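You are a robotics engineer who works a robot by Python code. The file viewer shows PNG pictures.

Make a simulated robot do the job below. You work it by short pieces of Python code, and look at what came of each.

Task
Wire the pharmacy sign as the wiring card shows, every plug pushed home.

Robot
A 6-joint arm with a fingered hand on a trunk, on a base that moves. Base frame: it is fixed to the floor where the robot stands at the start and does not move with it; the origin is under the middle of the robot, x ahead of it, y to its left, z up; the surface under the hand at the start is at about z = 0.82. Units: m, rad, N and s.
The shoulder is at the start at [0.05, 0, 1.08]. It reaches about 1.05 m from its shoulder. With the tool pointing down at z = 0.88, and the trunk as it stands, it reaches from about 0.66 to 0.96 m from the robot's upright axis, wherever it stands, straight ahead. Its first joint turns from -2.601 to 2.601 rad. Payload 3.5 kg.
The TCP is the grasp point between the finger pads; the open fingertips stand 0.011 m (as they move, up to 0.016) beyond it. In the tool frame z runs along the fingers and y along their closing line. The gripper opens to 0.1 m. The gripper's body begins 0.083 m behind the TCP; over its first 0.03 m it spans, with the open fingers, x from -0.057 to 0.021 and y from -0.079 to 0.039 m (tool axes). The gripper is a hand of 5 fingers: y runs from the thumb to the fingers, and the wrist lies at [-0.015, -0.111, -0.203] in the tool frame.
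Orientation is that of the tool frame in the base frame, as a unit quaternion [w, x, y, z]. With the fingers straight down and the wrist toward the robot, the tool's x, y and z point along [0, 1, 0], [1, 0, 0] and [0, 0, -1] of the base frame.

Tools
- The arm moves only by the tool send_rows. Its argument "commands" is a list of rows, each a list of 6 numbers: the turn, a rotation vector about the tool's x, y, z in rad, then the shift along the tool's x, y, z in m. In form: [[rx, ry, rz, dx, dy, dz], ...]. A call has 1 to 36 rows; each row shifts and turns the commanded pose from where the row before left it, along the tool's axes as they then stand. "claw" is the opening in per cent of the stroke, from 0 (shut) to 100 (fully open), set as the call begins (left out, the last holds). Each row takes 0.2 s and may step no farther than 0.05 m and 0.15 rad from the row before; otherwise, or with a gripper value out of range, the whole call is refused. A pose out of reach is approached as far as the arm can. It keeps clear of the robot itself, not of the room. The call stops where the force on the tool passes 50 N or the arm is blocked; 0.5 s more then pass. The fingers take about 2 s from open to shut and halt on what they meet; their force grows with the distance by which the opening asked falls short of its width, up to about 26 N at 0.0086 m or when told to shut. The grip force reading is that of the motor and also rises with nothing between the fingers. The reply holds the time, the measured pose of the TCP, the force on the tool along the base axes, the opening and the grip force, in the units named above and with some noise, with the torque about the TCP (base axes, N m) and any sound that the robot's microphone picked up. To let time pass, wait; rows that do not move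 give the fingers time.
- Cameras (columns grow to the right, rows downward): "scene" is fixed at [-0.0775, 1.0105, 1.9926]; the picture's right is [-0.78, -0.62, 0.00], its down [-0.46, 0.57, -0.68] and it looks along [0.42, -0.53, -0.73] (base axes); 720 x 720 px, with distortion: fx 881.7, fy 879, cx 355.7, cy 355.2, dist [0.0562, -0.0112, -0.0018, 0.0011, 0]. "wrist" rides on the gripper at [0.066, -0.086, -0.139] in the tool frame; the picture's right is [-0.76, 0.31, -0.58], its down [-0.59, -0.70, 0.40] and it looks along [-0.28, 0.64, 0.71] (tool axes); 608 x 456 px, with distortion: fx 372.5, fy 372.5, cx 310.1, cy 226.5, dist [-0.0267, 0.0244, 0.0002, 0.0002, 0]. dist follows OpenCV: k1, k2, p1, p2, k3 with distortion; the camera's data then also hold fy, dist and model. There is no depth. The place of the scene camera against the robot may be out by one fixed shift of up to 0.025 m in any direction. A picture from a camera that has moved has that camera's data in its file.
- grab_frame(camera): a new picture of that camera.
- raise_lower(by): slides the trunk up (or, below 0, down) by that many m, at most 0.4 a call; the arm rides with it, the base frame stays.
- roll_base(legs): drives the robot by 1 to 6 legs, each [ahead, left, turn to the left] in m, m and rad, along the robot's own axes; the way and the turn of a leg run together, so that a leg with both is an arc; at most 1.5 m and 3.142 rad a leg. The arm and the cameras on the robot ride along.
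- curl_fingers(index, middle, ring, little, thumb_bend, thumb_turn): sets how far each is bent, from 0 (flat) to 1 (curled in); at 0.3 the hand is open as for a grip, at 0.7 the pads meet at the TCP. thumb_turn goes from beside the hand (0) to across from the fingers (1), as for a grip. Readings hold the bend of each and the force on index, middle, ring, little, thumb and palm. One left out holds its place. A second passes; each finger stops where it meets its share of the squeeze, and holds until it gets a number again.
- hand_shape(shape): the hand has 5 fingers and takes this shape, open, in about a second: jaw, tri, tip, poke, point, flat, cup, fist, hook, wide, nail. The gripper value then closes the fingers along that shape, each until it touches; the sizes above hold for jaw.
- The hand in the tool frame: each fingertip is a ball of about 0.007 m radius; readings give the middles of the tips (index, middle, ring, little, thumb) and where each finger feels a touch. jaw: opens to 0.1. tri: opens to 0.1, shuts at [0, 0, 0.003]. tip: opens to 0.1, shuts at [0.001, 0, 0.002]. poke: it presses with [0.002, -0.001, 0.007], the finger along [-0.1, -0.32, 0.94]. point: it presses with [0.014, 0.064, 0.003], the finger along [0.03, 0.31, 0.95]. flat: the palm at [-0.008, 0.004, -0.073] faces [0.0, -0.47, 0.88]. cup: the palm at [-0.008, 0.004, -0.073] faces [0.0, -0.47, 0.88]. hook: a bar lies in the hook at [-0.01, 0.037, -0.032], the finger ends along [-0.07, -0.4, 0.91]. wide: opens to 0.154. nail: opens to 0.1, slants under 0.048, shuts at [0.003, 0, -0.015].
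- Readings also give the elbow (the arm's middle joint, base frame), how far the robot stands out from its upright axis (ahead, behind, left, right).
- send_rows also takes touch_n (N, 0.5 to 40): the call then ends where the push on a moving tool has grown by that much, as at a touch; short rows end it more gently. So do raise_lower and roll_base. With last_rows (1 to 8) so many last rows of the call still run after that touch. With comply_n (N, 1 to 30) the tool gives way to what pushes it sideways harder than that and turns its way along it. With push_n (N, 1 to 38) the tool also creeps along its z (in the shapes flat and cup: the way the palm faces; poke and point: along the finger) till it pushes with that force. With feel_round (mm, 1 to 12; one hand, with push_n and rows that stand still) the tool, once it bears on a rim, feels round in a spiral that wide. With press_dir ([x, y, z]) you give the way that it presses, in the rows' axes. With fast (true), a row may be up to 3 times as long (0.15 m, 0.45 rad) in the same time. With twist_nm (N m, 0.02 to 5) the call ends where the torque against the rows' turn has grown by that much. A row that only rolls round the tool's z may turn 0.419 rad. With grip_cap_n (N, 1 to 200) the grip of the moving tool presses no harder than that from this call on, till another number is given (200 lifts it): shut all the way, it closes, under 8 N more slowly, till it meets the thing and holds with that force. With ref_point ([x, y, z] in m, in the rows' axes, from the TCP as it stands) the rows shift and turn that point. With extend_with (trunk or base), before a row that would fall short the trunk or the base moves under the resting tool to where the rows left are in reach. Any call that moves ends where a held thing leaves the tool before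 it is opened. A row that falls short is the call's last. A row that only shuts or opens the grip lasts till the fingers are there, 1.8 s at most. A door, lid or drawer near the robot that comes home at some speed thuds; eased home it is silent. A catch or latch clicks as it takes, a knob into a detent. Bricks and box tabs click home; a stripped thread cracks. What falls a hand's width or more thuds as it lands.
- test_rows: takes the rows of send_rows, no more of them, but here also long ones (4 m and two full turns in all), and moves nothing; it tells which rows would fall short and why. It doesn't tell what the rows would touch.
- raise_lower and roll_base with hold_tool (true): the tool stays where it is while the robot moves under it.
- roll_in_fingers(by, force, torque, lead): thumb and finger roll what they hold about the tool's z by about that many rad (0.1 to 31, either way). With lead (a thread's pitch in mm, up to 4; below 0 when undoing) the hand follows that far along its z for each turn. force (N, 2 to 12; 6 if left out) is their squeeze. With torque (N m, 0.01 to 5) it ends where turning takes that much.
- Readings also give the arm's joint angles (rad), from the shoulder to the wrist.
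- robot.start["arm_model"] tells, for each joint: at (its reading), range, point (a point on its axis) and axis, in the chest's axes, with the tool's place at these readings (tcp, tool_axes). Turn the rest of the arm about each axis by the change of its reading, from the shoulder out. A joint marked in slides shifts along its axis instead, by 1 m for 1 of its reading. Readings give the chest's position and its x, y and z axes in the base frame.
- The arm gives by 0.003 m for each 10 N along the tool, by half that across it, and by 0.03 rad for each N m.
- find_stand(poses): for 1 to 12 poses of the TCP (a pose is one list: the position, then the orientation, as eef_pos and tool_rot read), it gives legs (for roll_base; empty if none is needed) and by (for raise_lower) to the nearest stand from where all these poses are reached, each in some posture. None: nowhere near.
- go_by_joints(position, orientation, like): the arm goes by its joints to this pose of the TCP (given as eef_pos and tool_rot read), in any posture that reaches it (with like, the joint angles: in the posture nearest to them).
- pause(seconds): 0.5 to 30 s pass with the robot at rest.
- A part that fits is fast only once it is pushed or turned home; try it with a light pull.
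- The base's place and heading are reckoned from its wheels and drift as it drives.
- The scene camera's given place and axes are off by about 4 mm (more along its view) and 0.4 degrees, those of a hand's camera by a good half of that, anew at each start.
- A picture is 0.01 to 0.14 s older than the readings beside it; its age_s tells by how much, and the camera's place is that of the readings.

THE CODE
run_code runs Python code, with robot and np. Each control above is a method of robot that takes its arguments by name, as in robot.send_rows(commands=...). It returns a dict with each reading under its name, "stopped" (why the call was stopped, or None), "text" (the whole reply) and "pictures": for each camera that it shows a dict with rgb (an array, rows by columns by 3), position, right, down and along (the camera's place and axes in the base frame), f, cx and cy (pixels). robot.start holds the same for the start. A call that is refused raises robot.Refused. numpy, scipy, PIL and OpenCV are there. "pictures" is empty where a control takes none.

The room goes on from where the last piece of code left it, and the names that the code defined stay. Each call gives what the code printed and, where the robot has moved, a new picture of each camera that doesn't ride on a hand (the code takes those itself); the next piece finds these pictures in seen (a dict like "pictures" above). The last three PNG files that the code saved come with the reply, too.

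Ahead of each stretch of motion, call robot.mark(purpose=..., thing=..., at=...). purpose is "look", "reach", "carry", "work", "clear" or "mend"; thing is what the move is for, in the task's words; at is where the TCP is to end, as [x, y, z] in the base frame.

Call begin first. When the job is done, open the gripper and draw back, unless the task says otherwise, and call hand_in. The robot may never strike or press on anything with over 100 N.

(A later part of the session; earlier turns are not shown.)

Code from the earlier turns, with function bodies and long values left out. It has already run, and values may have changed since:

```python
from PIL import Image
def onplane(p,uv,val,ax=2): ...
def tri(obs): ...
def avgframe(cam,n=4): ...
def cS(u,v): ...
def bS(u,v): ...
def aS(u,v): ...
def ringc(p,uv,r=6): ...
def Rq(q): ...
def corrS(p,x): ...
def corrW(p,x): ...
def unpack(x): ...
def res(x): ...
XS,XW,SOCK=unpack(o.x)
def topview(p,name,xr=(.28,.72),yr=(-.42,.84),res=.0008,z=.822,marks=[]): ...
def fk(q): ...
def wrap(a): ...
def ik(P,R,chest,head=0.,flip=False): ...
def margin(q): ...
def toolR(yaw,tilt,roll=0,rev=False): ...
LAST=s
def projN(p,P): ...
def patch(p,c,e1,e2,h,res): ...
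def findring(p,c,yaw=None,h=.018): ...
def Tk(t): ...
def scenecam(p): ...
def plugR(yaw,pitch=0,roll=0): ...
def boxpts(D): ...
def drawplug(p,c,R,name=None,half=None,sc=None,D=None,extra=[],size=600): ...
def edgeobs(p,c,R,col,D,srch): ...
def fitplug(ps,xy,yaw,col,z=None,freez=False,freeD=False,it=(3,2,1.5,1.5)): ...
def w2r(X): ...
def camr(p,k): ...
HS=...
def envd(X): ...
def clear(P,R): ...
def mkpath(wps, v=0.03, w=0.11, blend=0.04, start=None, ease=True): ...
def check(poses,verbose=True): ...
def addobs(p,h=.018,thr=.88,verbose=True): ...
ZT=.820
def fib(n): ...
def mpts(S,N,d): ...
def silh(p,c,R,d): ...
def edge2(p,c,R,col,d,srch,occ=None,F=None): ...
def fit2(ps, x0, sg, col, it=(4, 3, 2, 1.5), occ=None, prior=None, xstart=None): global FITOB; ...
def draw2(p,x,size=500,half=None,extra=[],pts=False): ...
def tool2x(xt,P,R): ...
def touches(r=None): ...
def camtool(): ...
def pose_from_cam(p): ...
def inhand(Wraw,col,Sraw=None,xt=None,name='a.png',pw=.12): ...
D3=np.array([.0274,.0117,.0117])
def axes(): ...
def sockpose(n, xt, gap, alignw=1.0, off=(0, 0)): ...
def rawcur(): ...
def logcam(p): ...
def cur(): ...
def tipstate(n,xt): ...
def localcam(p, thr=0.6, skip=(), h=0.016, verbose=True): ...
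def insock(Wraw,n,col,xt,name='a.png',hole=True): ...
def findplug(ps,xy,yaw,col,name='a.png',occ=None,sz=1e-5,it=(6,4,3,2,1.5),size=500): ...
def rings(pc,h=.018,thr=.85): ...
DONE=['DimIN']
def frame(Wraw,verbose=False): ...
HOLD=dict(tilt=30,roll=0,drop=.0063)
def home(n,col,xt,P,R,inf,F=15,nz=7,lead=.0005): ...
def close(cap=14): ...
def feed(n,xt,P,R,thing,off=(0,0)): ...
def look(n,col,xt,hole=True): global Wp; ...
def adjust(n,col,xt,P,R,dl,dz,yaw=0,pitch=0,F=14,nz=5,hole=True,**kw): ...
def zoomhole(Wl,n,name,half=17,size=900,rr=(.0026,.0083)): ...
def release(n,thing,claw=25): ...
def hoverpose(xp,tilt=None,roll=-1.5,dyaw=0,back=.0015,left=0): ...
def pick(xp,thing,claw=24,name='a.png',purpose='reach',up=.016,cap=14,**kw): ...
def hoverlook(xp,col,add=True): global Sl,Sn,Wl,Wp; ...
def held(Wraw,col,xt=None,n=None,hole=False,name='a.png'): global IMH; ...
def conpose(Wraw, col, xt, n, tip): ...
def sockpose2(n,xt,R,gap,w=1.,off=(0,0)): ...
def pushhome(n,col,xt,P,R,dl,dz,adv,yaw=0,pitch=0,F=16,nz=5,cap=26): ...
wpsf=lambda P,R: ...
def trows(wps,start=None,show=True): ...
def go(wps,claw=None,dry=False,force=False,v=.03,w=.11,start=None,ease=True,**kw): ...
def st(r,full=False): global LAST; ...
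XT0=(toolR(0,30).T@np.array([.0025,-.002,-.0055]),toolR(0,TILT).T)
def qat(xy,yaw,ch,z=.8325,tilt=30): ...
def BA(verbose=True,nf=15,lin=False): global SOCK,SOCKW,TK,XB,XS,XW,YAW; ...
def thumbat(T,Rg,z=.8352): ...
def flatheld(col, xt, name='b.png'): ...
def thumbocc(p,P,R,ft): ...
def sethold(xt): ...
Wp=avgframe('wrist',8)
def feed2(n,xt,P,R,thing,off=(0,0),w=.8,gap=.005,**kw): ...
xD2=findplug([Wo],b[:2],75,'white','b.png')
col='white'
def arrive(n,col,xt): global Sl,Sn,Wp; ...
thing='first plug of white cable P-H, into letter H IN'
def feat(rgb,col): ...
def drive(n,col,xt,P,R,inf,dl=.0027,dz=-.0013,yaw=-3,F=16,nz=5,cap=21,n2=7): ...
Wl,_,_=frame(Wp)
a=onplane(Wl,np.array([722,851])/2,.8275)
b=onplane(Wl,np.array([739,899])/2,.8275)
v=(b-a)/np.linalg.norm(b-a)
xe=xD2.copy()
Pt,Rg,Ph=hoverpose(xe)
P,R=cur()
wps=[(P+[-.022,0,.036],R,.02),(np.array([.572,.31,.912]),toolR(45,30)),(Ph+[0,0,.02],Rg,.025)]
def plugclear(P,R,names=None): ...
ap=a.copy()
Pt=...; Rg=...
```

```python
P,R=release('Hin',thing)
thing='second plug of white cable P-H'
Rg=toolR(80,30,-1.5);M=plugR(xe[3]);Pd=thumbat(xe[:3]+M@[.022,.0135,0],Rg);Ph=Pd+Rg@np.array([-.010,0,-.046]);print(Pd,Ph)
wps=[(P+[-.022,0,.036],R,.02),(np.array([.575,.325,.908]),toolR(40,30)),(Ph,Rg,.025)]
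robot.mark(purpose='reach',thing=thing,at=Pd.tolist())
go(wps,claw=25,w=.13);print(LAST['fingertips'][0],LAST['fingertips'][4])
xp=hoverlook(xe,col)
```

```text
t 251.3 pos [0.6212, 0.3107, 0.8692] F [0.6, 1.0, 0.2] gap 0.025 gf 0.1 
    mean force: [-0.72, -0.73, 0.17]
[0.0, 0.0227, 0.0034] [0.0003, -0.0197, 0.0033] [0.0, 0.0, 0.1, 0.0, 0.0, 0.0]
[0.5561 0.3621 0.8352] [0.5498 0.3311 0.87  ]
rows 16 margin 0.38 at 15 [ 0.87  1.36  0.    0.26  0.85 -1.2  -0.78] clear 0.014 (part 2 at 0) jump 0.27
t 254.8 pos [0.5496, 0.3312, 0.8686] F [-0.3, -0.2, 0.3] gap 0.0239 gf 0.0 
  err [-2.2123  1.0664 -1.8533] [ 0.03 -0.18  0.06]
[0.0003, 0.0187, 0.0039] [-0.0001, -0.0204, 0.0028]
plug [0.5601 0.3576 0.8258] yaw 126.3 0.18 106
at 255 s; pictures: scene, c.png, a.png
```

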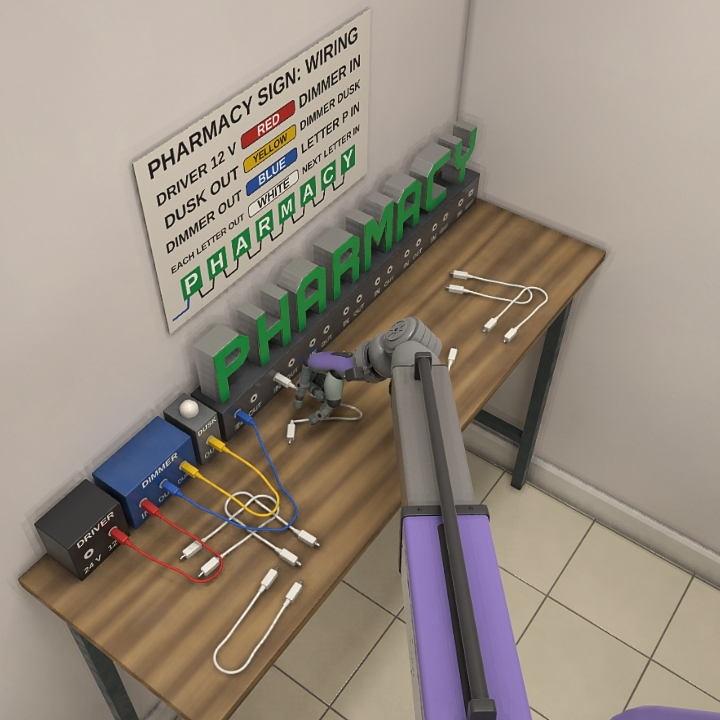

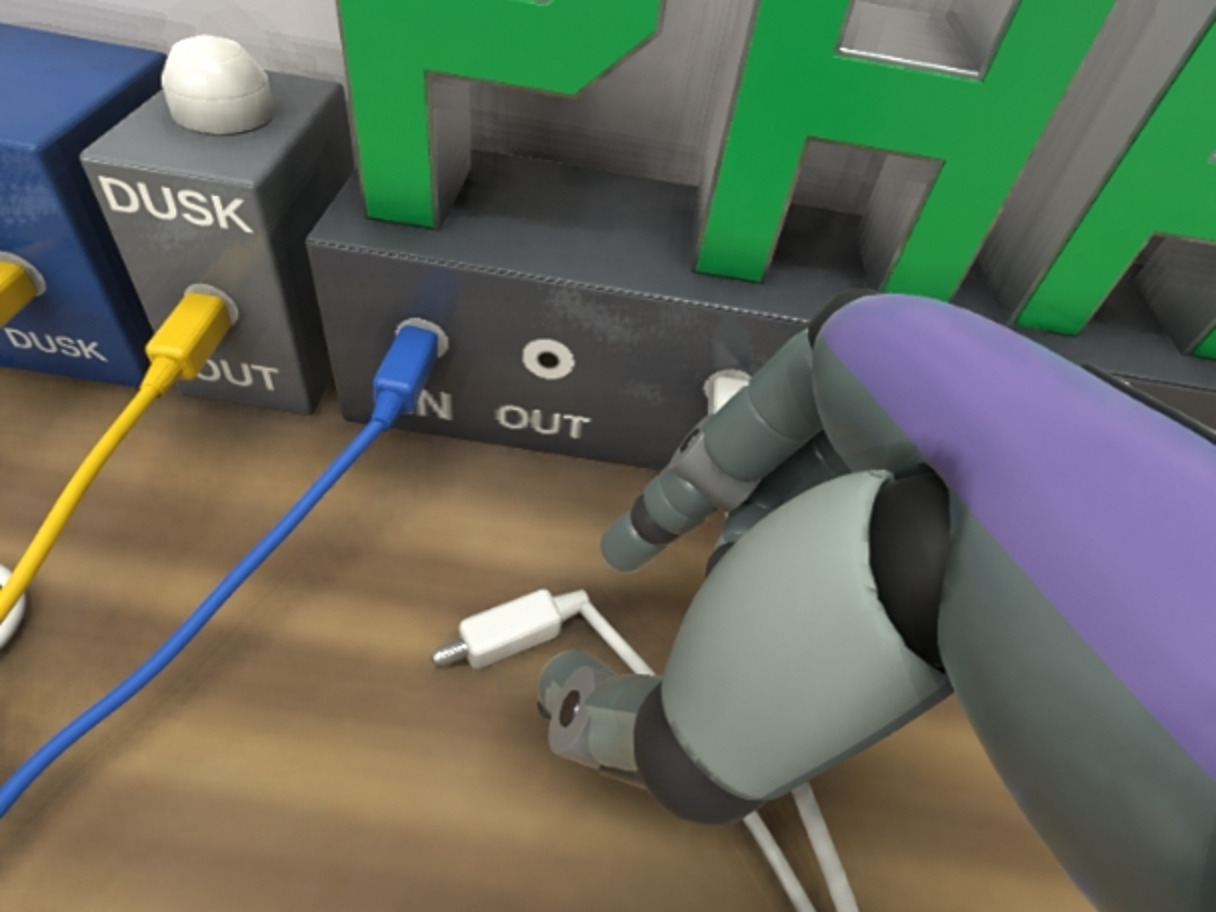

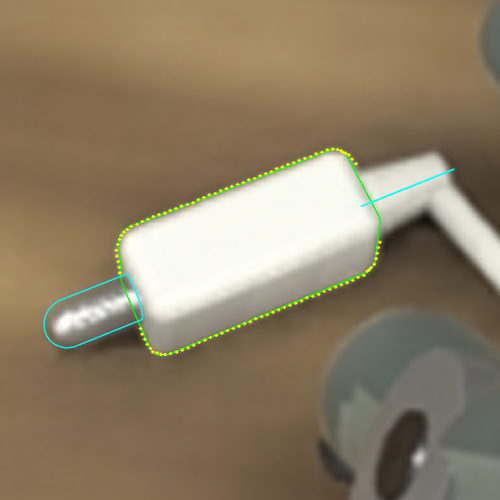

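```python
TH=np.array(LAST['fingertips'][4])
M=plugR(xp[3]);piv=xp[:3]-M[:,0]*.018
Rg=toolR(80,30,-1.5);T0=xp[:3]+M@[.0215,.0135,0]
wps=[(thumbat(T0,Rg,.850),Rg,.014),(thumbat(T0,Rg),Rg,.007)]
for k in np.arange(1,7)/6:
    R1=toolR(80-40*k,30,-1.5);wps.append((thumbat(piv+plugR(xp[3]-np.radians(79*k))@[.0392-.003*k,.0093,0],R1),R1,.009))
xe=xp.copy();xe[3]=xp[3]-np.radians(78);xe[:3]=piv+plugR(xe[3])[:,0]*.0145
Pt,Rg,_=hoverpose(xe);Me=plugR(xe[3])
wps+=[(wps[-1][0]+Me[:,1]*.006+[0,0,.005],toolR(44,30,-1.5),.008),(Pt+[0,0,.014]-Me[:,0]*.003,Rg,.01)]
print([(clear(w[0],w[1])[0].round(3),plugclear(w[0],w[1],['Hin','Pin'])[0]) for w in wps],(wps[-3][0]+wps[-3][1]@LAST['fingertips'][0]))
robot.mark(purpose='work',thing=thing+' (turn it toward the sign)',at=wps[-1][0].tolist())
go(wps,ease=False,touch_n=3.0,w=.1);print(LAST['finger forces'])
Wp=avgframe('wrist');Wl,P,R=frame(Wp);Image.fromarray(Wp['rgb']).resize((1216,912),Image.BICUBIC).save('c.png')
xq=findplug([Wl],xe[:2],np.degrees(xe[3]),col,occ=[thumbocc(Wl,P,R,LAST['fingertips'])],it=(9,6,4,3,2,1.5))
```

```text
[(np.float64(0.026), np.float64(-0.0078)), (np.float64(0.012), np.float64(-0.0021)), (np.float64(0.012), np.float64(-0.0024)), (np.float64(0.012), np.float64(-0.0019)), (np.float64(0.012), np.float64(-0.0017)), (np.float64(0.012), np.float64(-0.0019)), (np.float64(0.012), np.float64(-0.0024)), (np.float64(0.012), np.float64(-0.0028)), (np.float64(0.017), np.float64(-0.0065)), (np.float64(0.023), np.float64(0.0085))] [0.6143 0.3466 0.8325]
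rows 16 margin 0.41 at 0 [ 0.85  1.35  0.    0.25  0.86 -1.19 -0.78] clear 0.012 (part 7 at 4) jump 0.15
t 260.5 pos [0.578, 0.3474, 0.8469] F [-0.1, 0.1, 0.0] gap 0.0239 gf 0.0 
  err [ 1.1555 -1.0669  0.0095] [-0.08  0.14 -0.1 ]
[0.1, 0.0, 0.0, 0.0, 0.0, 0.0]
plug [0.58   0.3402 0.8258] yaw 126.3 0.28 43
at 261 s; pictures: scene, c.png, a.png
```

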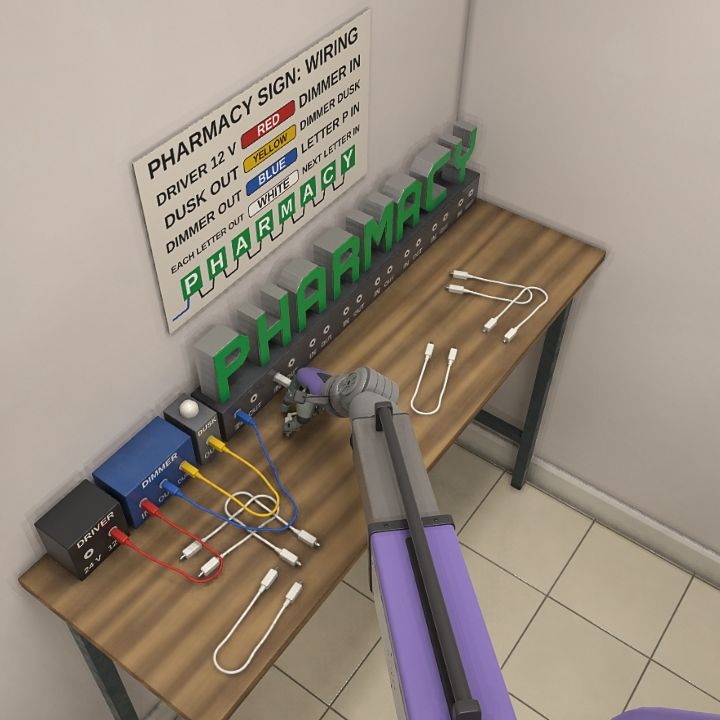

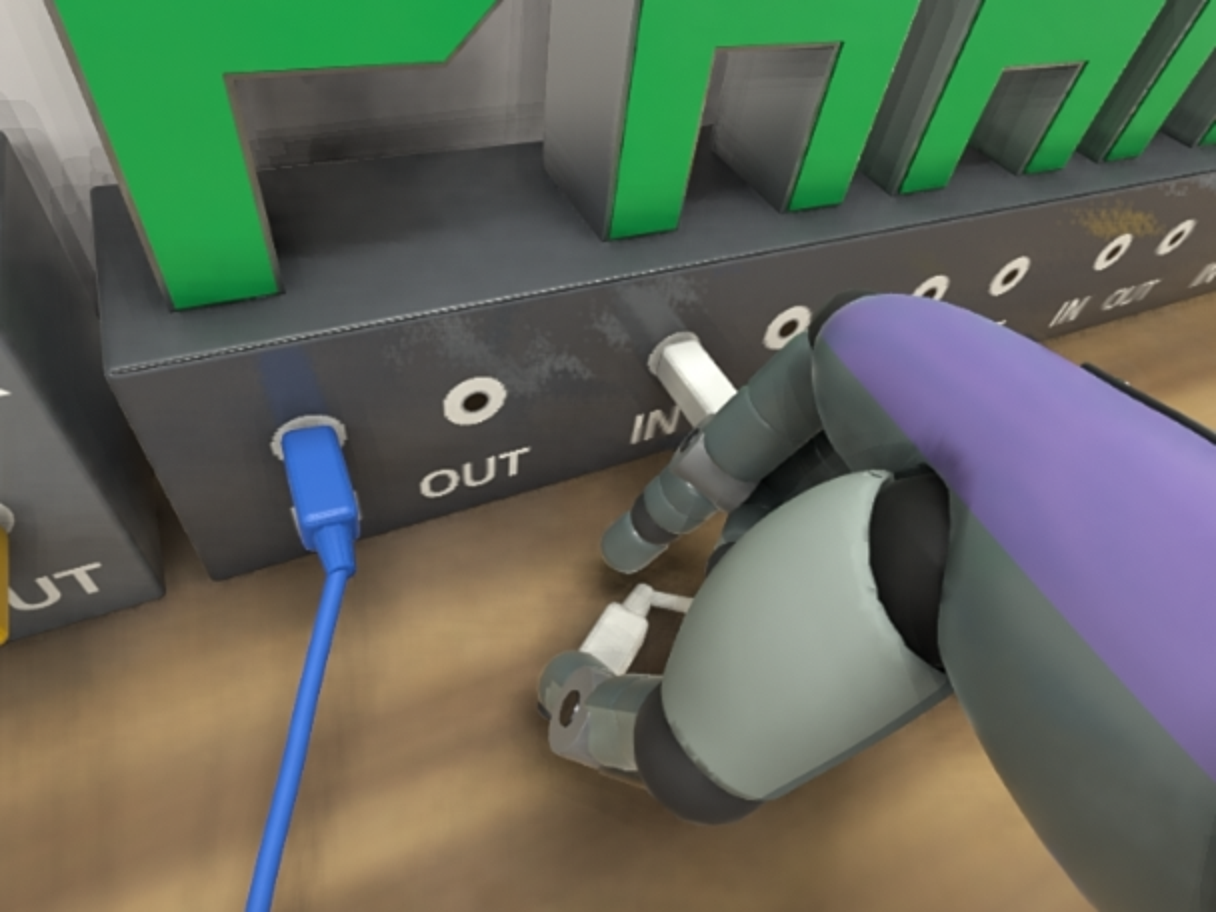

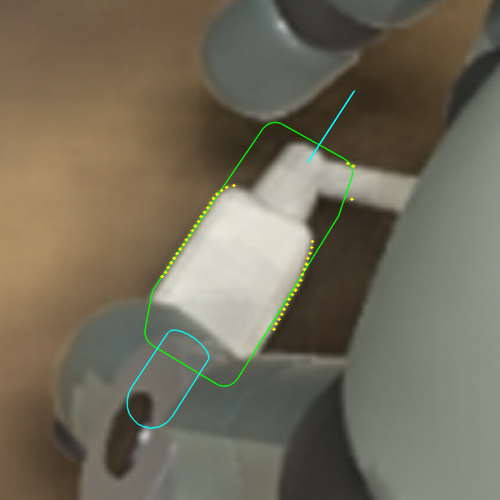

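```python
a=onplane(Wl,np.array([643,591])/2,.8275);print(a)
xq=findplug([Wl],a[:2]+plugR(np.radians(126))[:2,0]*.0225,126,col,occ=[thumbocc(Wl,P,R,LAST['fingertips'])],it=(3,2,1.5))
print([onplane(Wl,np.array(u)/2,.827).round(4) for u in [(650,597),(688,605)]])
Sn=avgframe('scene',6);Sl=scenecam(Sn);topview(Sl,'b.png',xr=(.42,.68),yr=(.15,.48),res=.0003)
```

```text
[0.5874 0.3305 0.8275]
plug [0.5741 0.3482 0.8258] yaw 125.2 0.15 47
[array([0.5853, 0.3293, 0.827 ]), array([0.5796, 0.3205, 0.827 ])]
at 261 s; pictures: a.png, b.png
```

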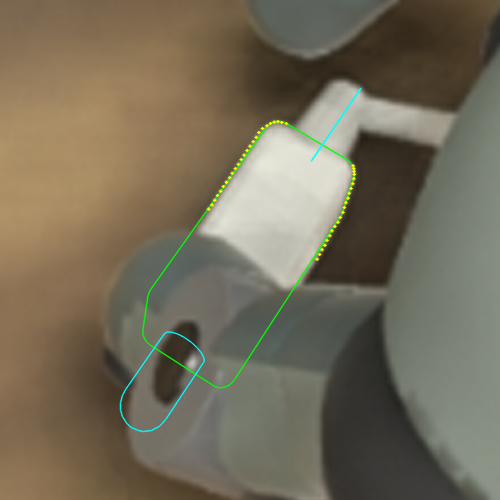

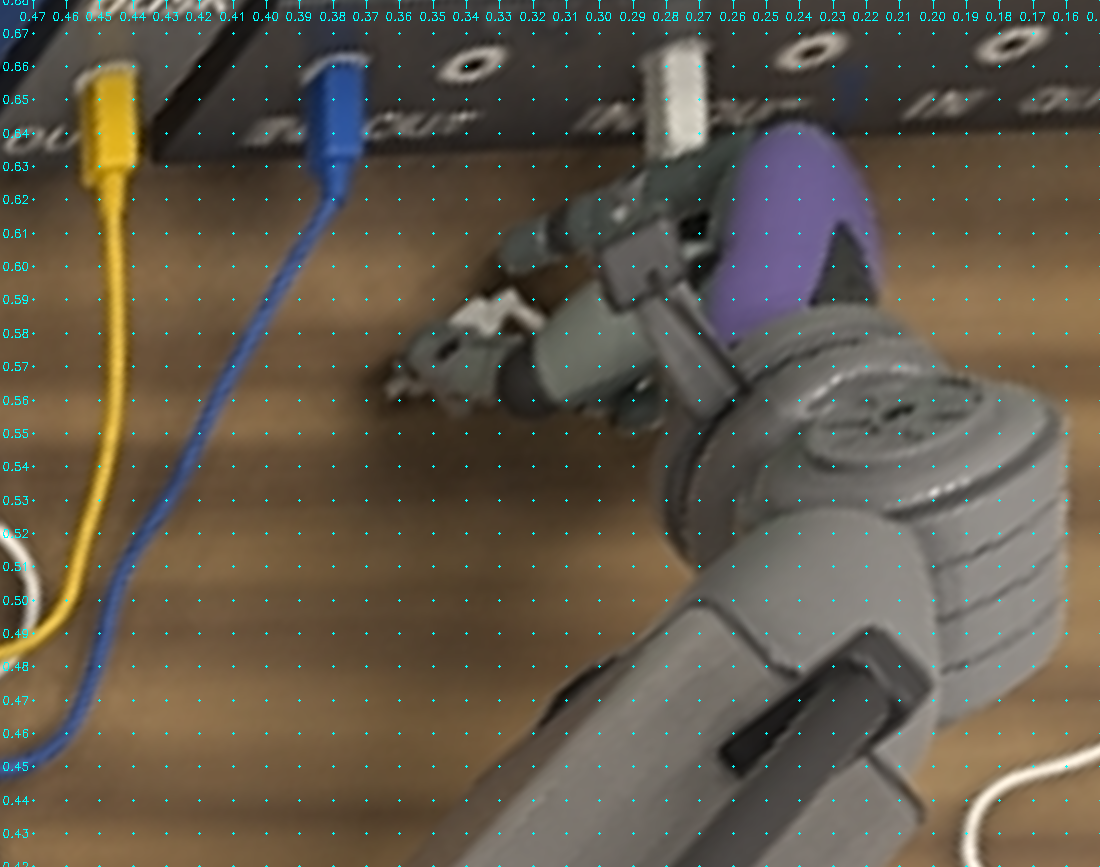

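```python
xp=xq.copy();xp[:2]+=[-.0012,.0002]
MID=np.array([0,-.0008,.0034])
def cage(c,yaw,z=.8345):
    R=toolR(yaw,30,-1.5);P=c-R@MID;P[2]=z;return P,R
y0=np.degrees(xp[3])+35-90
robot.mark(purpose='mend',thing=thing+' (turn it toward the sign)',at=cage(xp[:3],y0)[0].tolist())
go([(*cage(xp[:3],y0,.8465),.008)],claw=30,ease=False,w=.1);print(LAST['fingertips'][0],LAST['fingertips'][4])
Wp=avgframe('wrist');Wl,P,R=frame(Wp);Image.fromarray(Wp['rgb']).resize((1216,912),Image.BICUBIC).save('c.png')
xq=findplug([Wl],xq[:2],np.degrees(xq[3]),col,occ=[thumbocc(Wl,P,R,LAST['fingertips'])])
for i in (0,4):print((plugR(xq[3]).T@(P+R@LAST['fingertips'][i]-xq[:3]-[-.0012,0,0])*1000).round(1))
```

```text
rows 4 margin 0.46 at 3 [ 0.82  1.32  0.    0.24  0.85 -1.02 -0.65] clear 0.023 (part 7 at 3) jump 0.12
t 261.8 pos [0.5719, 0.3462, 0.8481] F [-1.8, -0.5, -0.8] gap 0.0303 gf 0.0 
  err [-1.0128 -1.5958  1.2286] [-0.13 -0.26  0.14]
[-0.0003, 0.0219, 0.0044] [0.0002, -0.0228, 0.0026]
plug [0.5725 0.3458 0.8258] yaw 116.8 0.19 83
[-14.3 -15.9  18.2]
[17.8 15.1 18.6]
at 262 s; pictures: scene, c.png, a.png
```

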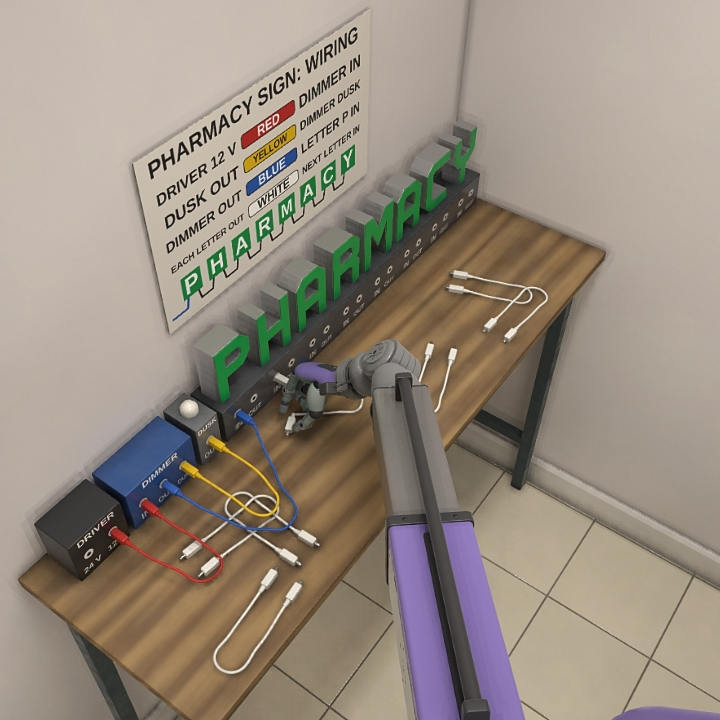

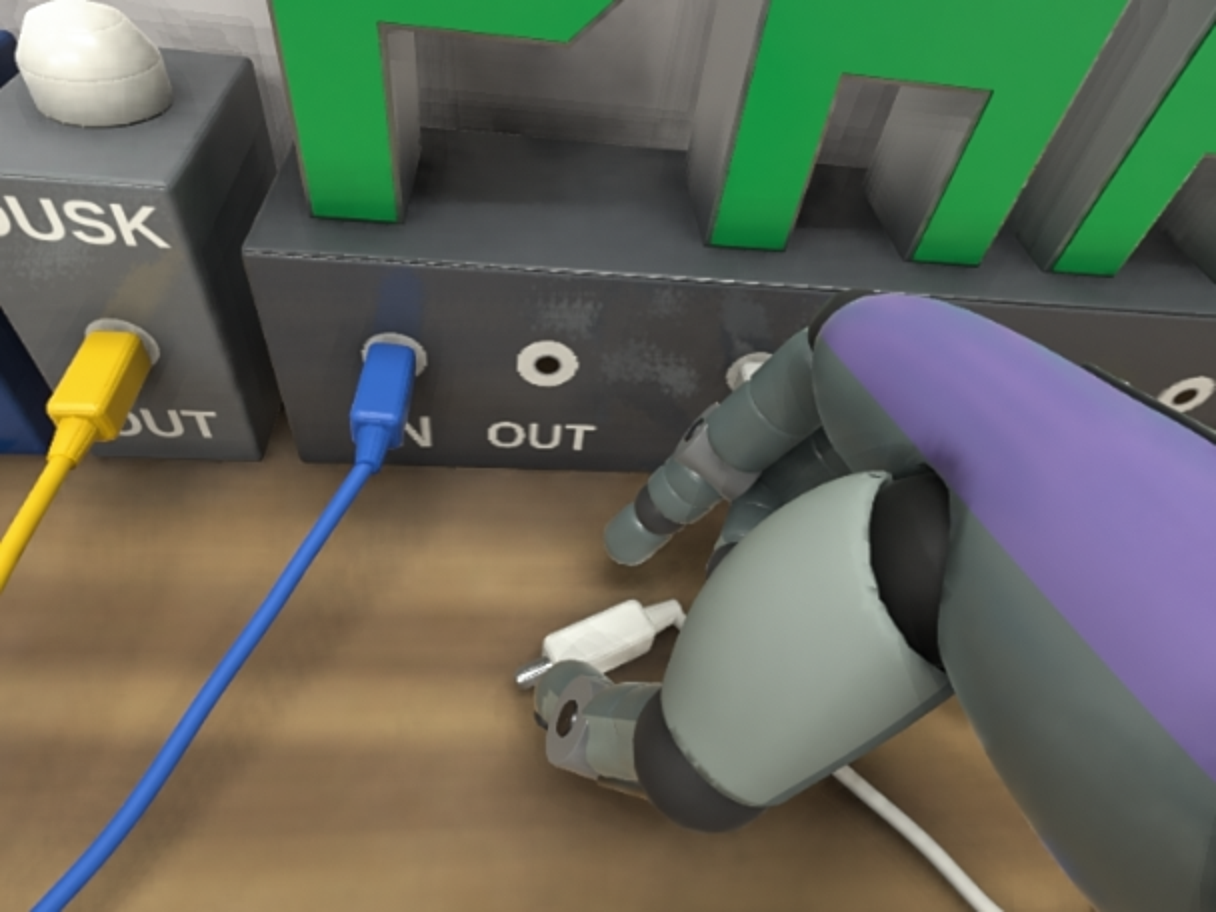

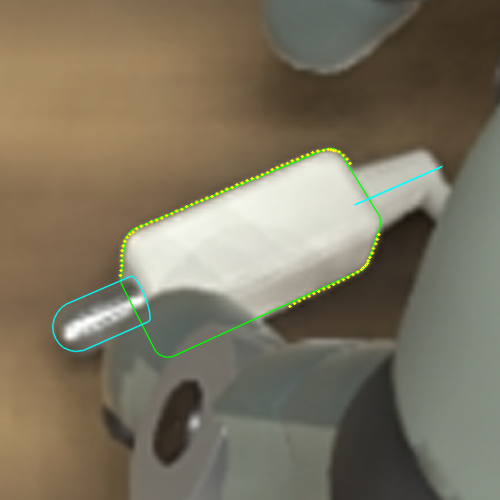

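```python
xp=xq.copy();xp[:2]+=[-.0012,.0002]
wps=[(*cage(xp[:3],66),.006)]+[(*cage(xp[:3],y),.01) for y in np.linspace(55,-33,6)]
print([plugclear(w[0],w[1],['Hin','Pin'])[0] for w in wps])
robot.mark(purpose='mend',thing=thing+' (turn it toward the sign)',at=wps[-1][0].tolist())
go(wps,ease=False,w=.12,touch_n=4.);print(LAST['finger forces'])
Wp=avgframe('wrist');Wl,P,R=frame(Wp);Image.fromarray(Wp['rgb']).resize((1216,912),Image.BICUBIC).save('c.png')
xq=findplug([Wl],xp[:2],32,col,occ=[thumbocc(Wl,P,R,LAST['fingertips'])])
for i in (0,4):print((plugR(xq[3]).T@(P+R@LAST['fingertips'][i]-xq[:3])*1000).round(1))
```

```text
[np.float64(0.0082), np.float64(0.0088), np.float64(0.0095), np.float64(0.0158), np.float64(0.0216), np.float64(0.0093), np.float64(0.0004)]
rows 17 margin 0.48 at 0 [ 0.82  1.31  0.    0.24  0.85 -0.99 -0.64] clear 0.011 (part 7 at 2) jump 0.33
t 265.7 pos [0.5707, 0.3489, 0.8356] F [0.8, -0.2, -0.2] gap 0.0304 gf 0.0 
  err [ 2.8848  1.3857 -0.0454] [ 0.03 -0.31 -0.24]
[0.0, 0.0, 0.0, 0.1, 0.0, 0.0]
plug [0.5807 0.3477 0.8258] yaw 25.8 0.2 85
[-25.3  -9.3   5.2]
[12.8 14.1  6. ]
at 266 s; pictures: scene, c.png, a.png
```

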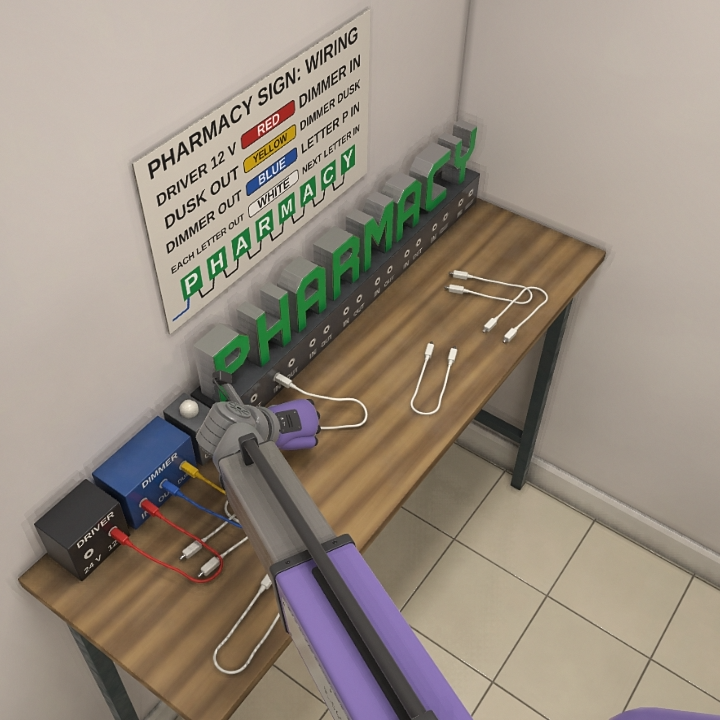

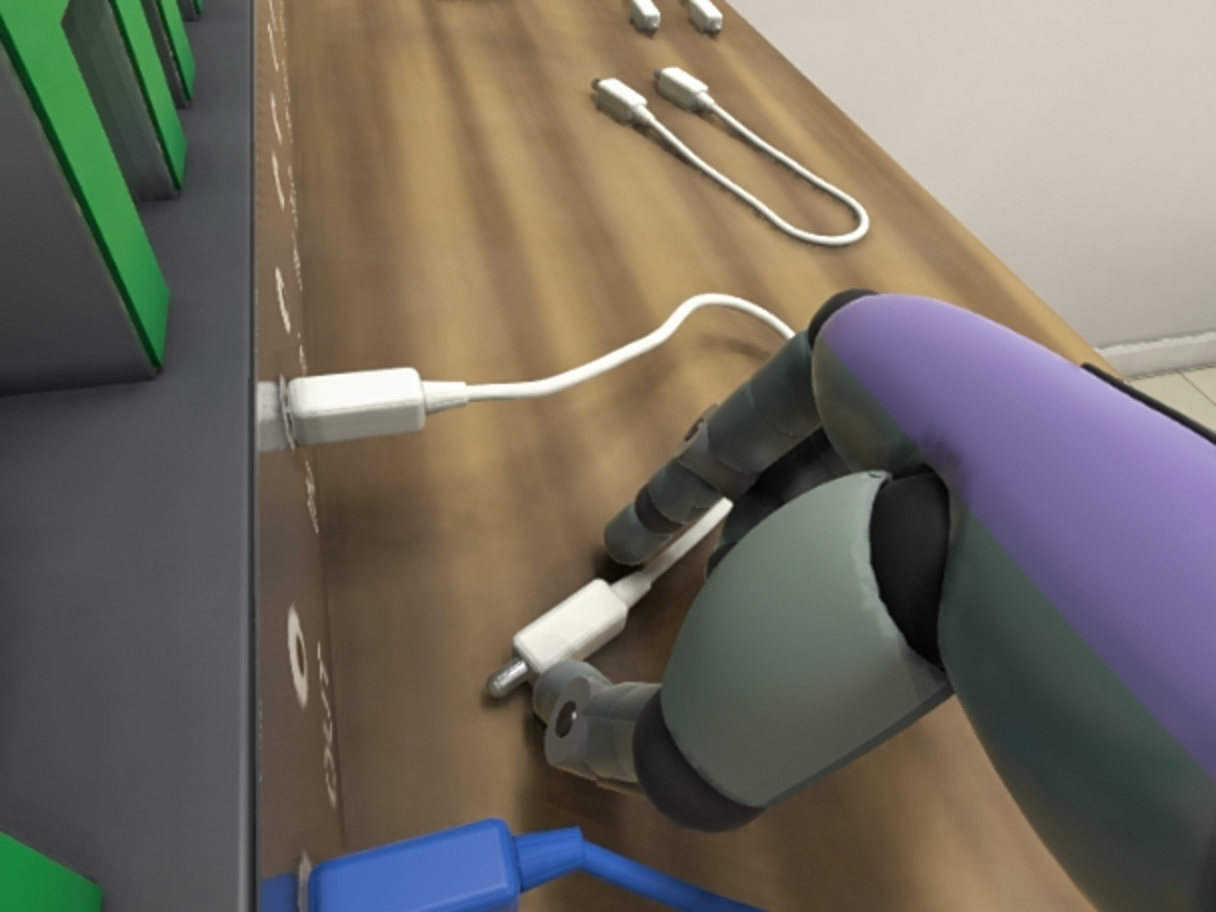

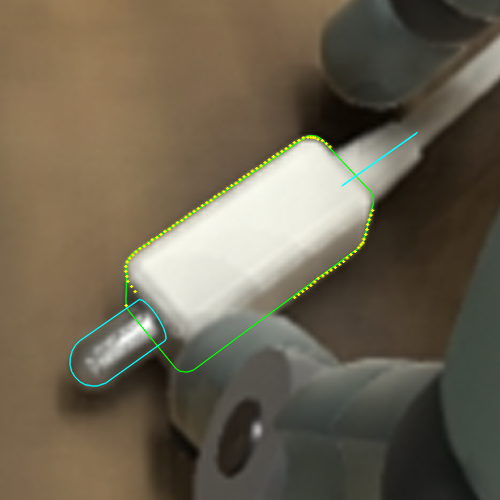

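```python
xp=xq.copy();Pt,Rg,_=hoverpose(xp,back=.0015,left=.0008)
robot.mark(purpose='reach',thing=thing,at=Pt.tolist())
go([(Pt+[0,0,.005],Rg)],w=.13)
Wp=avgframe('wrist');Wl,P,R=frame(Wp)
xq=findplug([Wl],xp[:2],np.degrees(xp[3]),col,'b.png',occ=[thumbocc(Wl,P,R,LAST['fingertips'])])
if np.linalg.norm(xq[:2]-xp[:2])<.005 and abs(xq[3]-xp[3])<.1:
    ok=pick(xq,thing,claw=None,cap=21,back=.0015,left=.0008,up=.003);print(ok)
    xt=flatheld(col,XT0,'c.png')
```

```text
rows 11 margin 0.61 at 6 [ 0.6   1.27  0.    0.15 -0.44 -0.5   1.33] clear 0.011 (part 2 at 0) jump 0.33
t 268.2 pos [0.5762, 0.3471, 0.8375] F [-0.1, -0.3, -0.2] gap 0.0304 gf 0.2 
  err [-2.0465  0.38   -0.7886] [0.07 0.51 0.01]
plug [0.5794 0.3484 0.8258] yaw 42.6 0.48 56
at 268 s; pictures: scene, b.png
```

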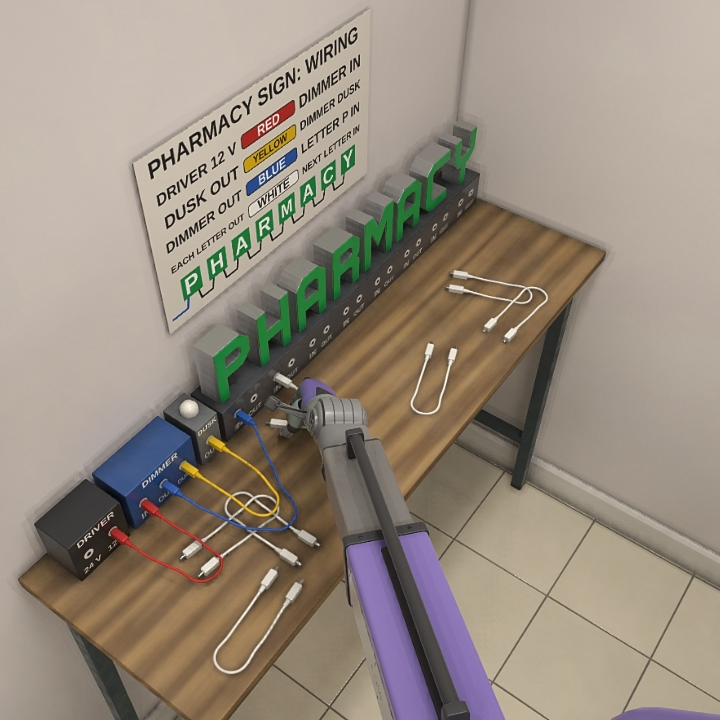

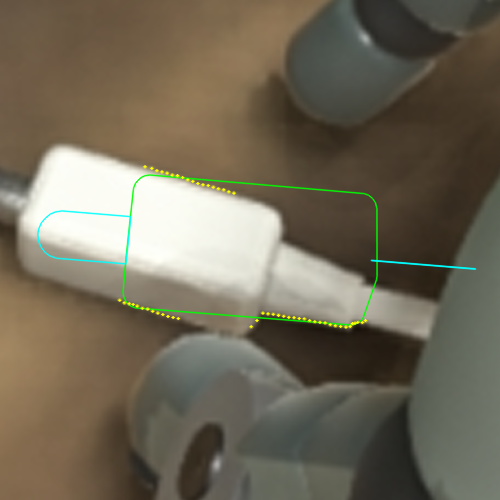

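```python
def seek(ps,xy,yaw,col,occ=None,ax=(-.012,-.006,0,.006,.012),lat=(-.005,0,.005),name='b.png'):
    M=plugR(np.radians(yaw));best=(-1,None)
    for a in ax:
        for b in lat:
            c=np.array(xy)+(M@[a,b,0])[:2]
            x,e,nn=fit2(ps,[*c,ZT+.0058,np.radians(yaw),0,0,*D3],[.02,.02,1e-5,.5,1e-4,1e-4,1e-6,1e-6,1e-6],col,it=(5,3,2),occ=occ)
            if not nn:continue
            r=np.concatenate([((projN(p,mpts(S,N,x[6:9])@plugR(*x[3:6]).T+x[:3])-Q)*n_).sum(1) for p,(S,N,Q,n_,w) in FITOB]);s=(abs(r)<.45).sum()
            if s>best[0]:best=(s,x)
    return findplug(ps,best[1][:2],np.degrees(best[1][3]),col,name,occ=occ,it=(2,1.5))
xq=seek([Wl],xp[:2],np.degrees(xp[3]),col,[thumbocc(Wl,P,R,LAST['fingertips'])])
Image.fromarray(Wp['rgb']).resize((1216,912),Image.BICUBIC).save('c.png')
Pt,Rg,_=hoverpose(xq,back=.0015,left=.0008);print(Pt,clear(Pt,Rg),plugclear(Pt,Rg,['Hin','Pin']))
```

```text
plug [0.5881 0.3558 0.8258] yaw 29.4 0.23 104
[0.5849 0.3544 0.8327] (np.float64(0.00902531093564741), 7) (np.float64(0.0104), 'Hin', 5, 0.06)
at 268 s; pictures: b.png, c.png
```

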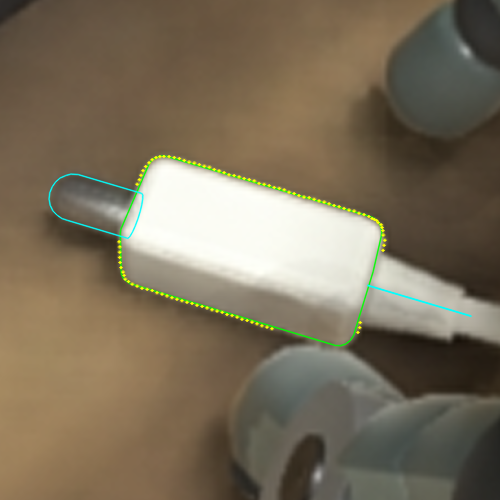

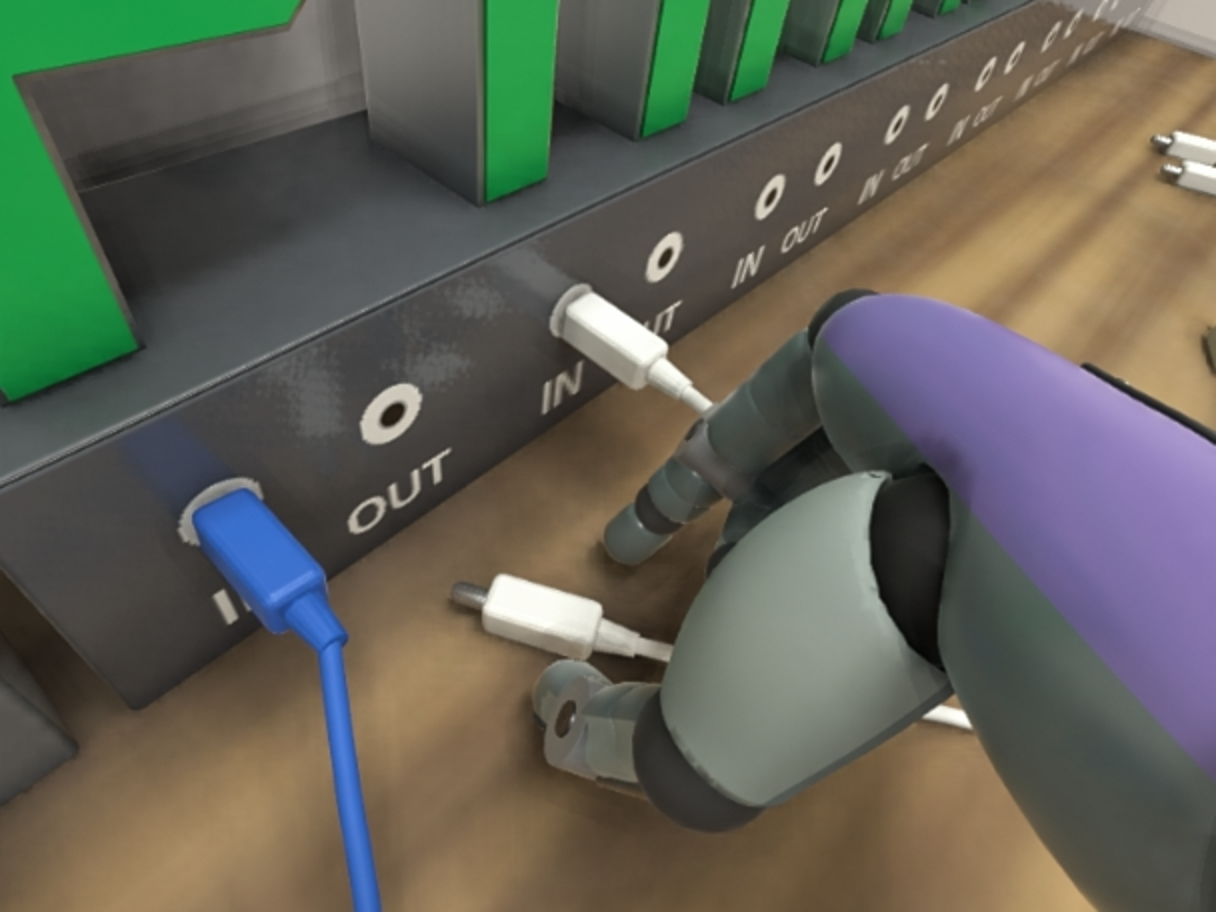

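```python
def down(xp,thing,col,claw=None,up=.012,purpose='reach',**kw):
    global Wp
    Pt,Rg,_=hoverpose(xp,**kw);robot.mark(purpose=purpose,thing=thing,at=Pt.tolist())
    go([(Pt+[0,0,up],Rg,.006),(Pt+[0,0,-.006],Rg,.003)],w=.07,claw=claw,ease=False,touch_n=2.0,force=True)
    Wp=avgframe('wrist',3);Wl,P,R=frame(Wp);z=(P[2]+LAST['eef_pos'][2])/2
    xq=findplug([Wl],xp[:2],np.degrees(xp[3]),col,'b.png',occ=[thumbocc(Wl,P,R,LAST['fingertips'])])
    e=plugR(xq[3]).T@(P-hoverpose(xq,**kw)[0]);dy=np.degrees(xq[3]-xp[3]);print('z %.4f'%z,'hand off',(e*1000).round(1),'dyaw %.1f'%dy,LAST['finger forces'],LAST['fingertips'][0],LAST['fingertips'][4])
    return z<.8347 and abs(e[0])<.0035 and abs(e[1])<.0045 and abs(dy)<7,xq
ok,xq=down(xq,thing,col,up=.004,back=.0015,left=.0008)
if ok:
    ok=close(21);xt=flatheld(col,XT0,'c.png')
```

```text
rows 6 margin 0.60 at 5 [ 0.68  1.26  0.    0.17  0.33 -0.46  0.32] clear 0.003 (part 7 at 5) jump 0.06
t 269.8 pos [0.5857, 0.3551, 0.8335] F [0.3, 0.3, 0.9] gap 0.0304 gf 0.0 STOP stopped in row 5: the force on the tool changed by as much as 
  err [ 1.7193 -0.7544  6.5018] [-0.01  0.06 -0.02]
plug [0.5881 0.3557 0.8258] yaw 28.9 0.23 127
z 0.8335 hand off [0.1 0.6 0.8] dyaw -0.5 [0.0, 0.0, 0.1, 0.1, 0.4, 0.1] [-0.0003, 0.0219, 0.0044] [0.0002, -0.0228, 0.0026]
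t 272.4 pos [0.5841, 0.3549, 0.8315] F [0.4, 0.3, 3.7] gap 0.0076 gf 20.9 
[19.3, 0.0, 0.0, 0.0, 20.2, 0.0] [0.0016, 0.0119, 0.0033] [-0.0005, -0.0086, 0.0026]
flat in hand [ 3.8 -2.  -4.7] ypr [ 3.6 -0.   1.3] z 0.8279 0.16 58
at 272 s; pictures: scene, b.png, c.png
```

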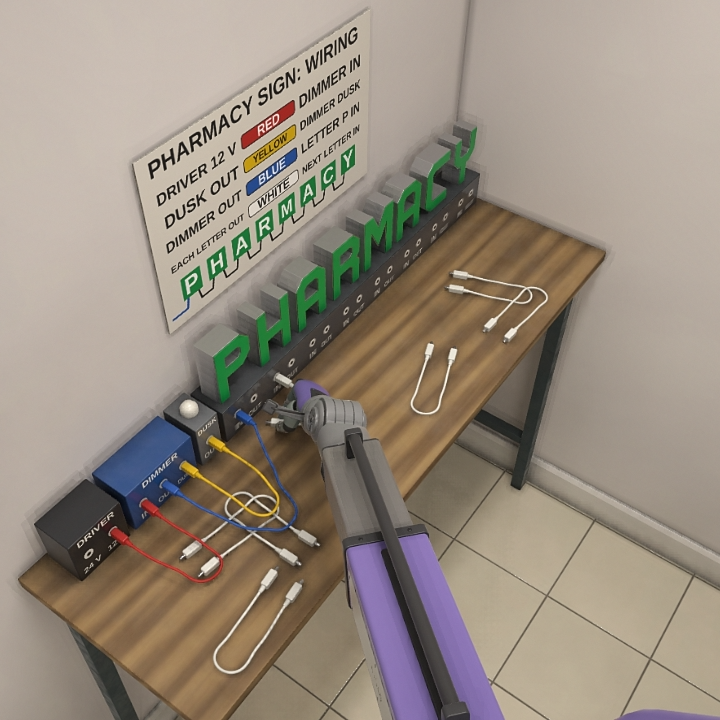

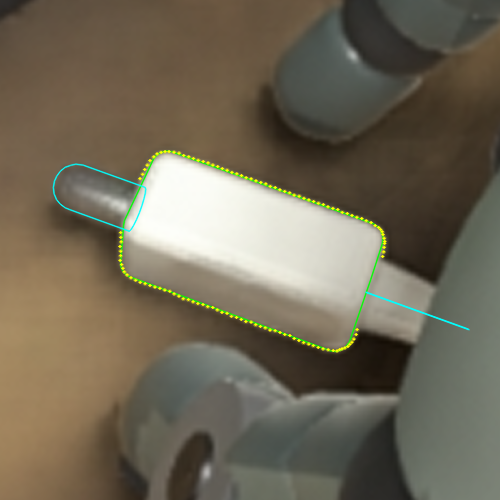

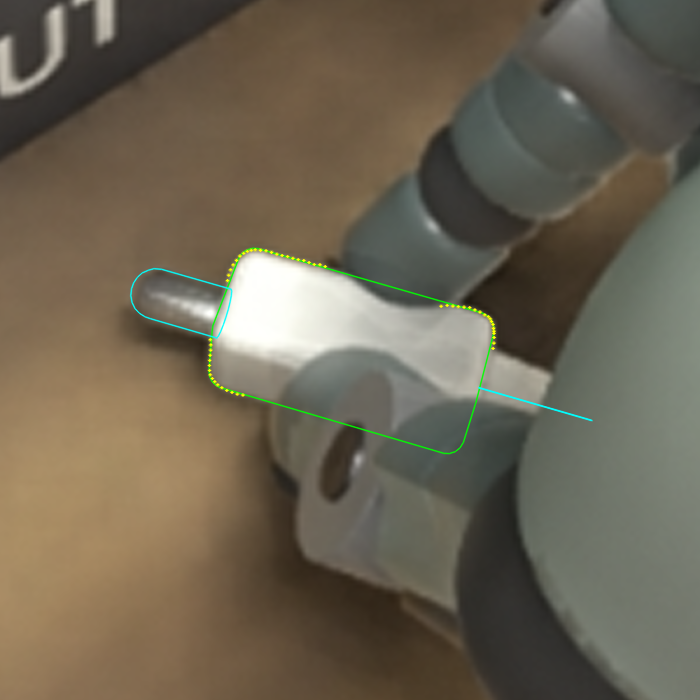

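```python
n='Pout';thing='second plug of white cable P-H, into letter P OUT'
HOLD.update(yaw=np.radians(0.),sy=.015,drop=.005)
Pp,Rp=sockpose(n,xt,.015,0);P,R=cur()
wps=[(P+[0,.001,.022],toolR(20,30,-1),.012),(Pp,Rp,.012)]
robot.mark(purpose='carry',thing=thing,at=Pp.tolist())
go(wps)
xt,P,R,inf=arrive(n,col,xt)
```

```text
rows 7 margin 0.61 at 0 [ 0.68  1.28  0.    0.16  0.28 -0.47  0.37] clear 0.011 (part 7 at 0) jump 0.25
t 274.3 pos [0.5905, 0.3596, 0.8686] F [0.9, 0.0, -0.9] gap 0.0076 gf 20.7 
  err [ 1.215  -1.9434 -1.5412] [-0.09 -0.18  0.18]
[18.9, 0.0, 0.1, 0.0, 19.0, 0.0] [0.0016, 0.0119, 0.0033] [-0.0005, -0.0086, 0.0026]
in hand [ 3.7 -1.8 -5. ] ypr [ 0.8 -4.   5.8] mid [ 1.9 -2.2 -2.4] fit 0.15 59
  vs socket: centre [-38.7  -2.9  -1.5] tip [-15.1  -2.5  -3.1] front gap 25.0 yaw,pitch [ 0.9 -3.9]
at 274 s; pictures: scene, a.png, c.png
```

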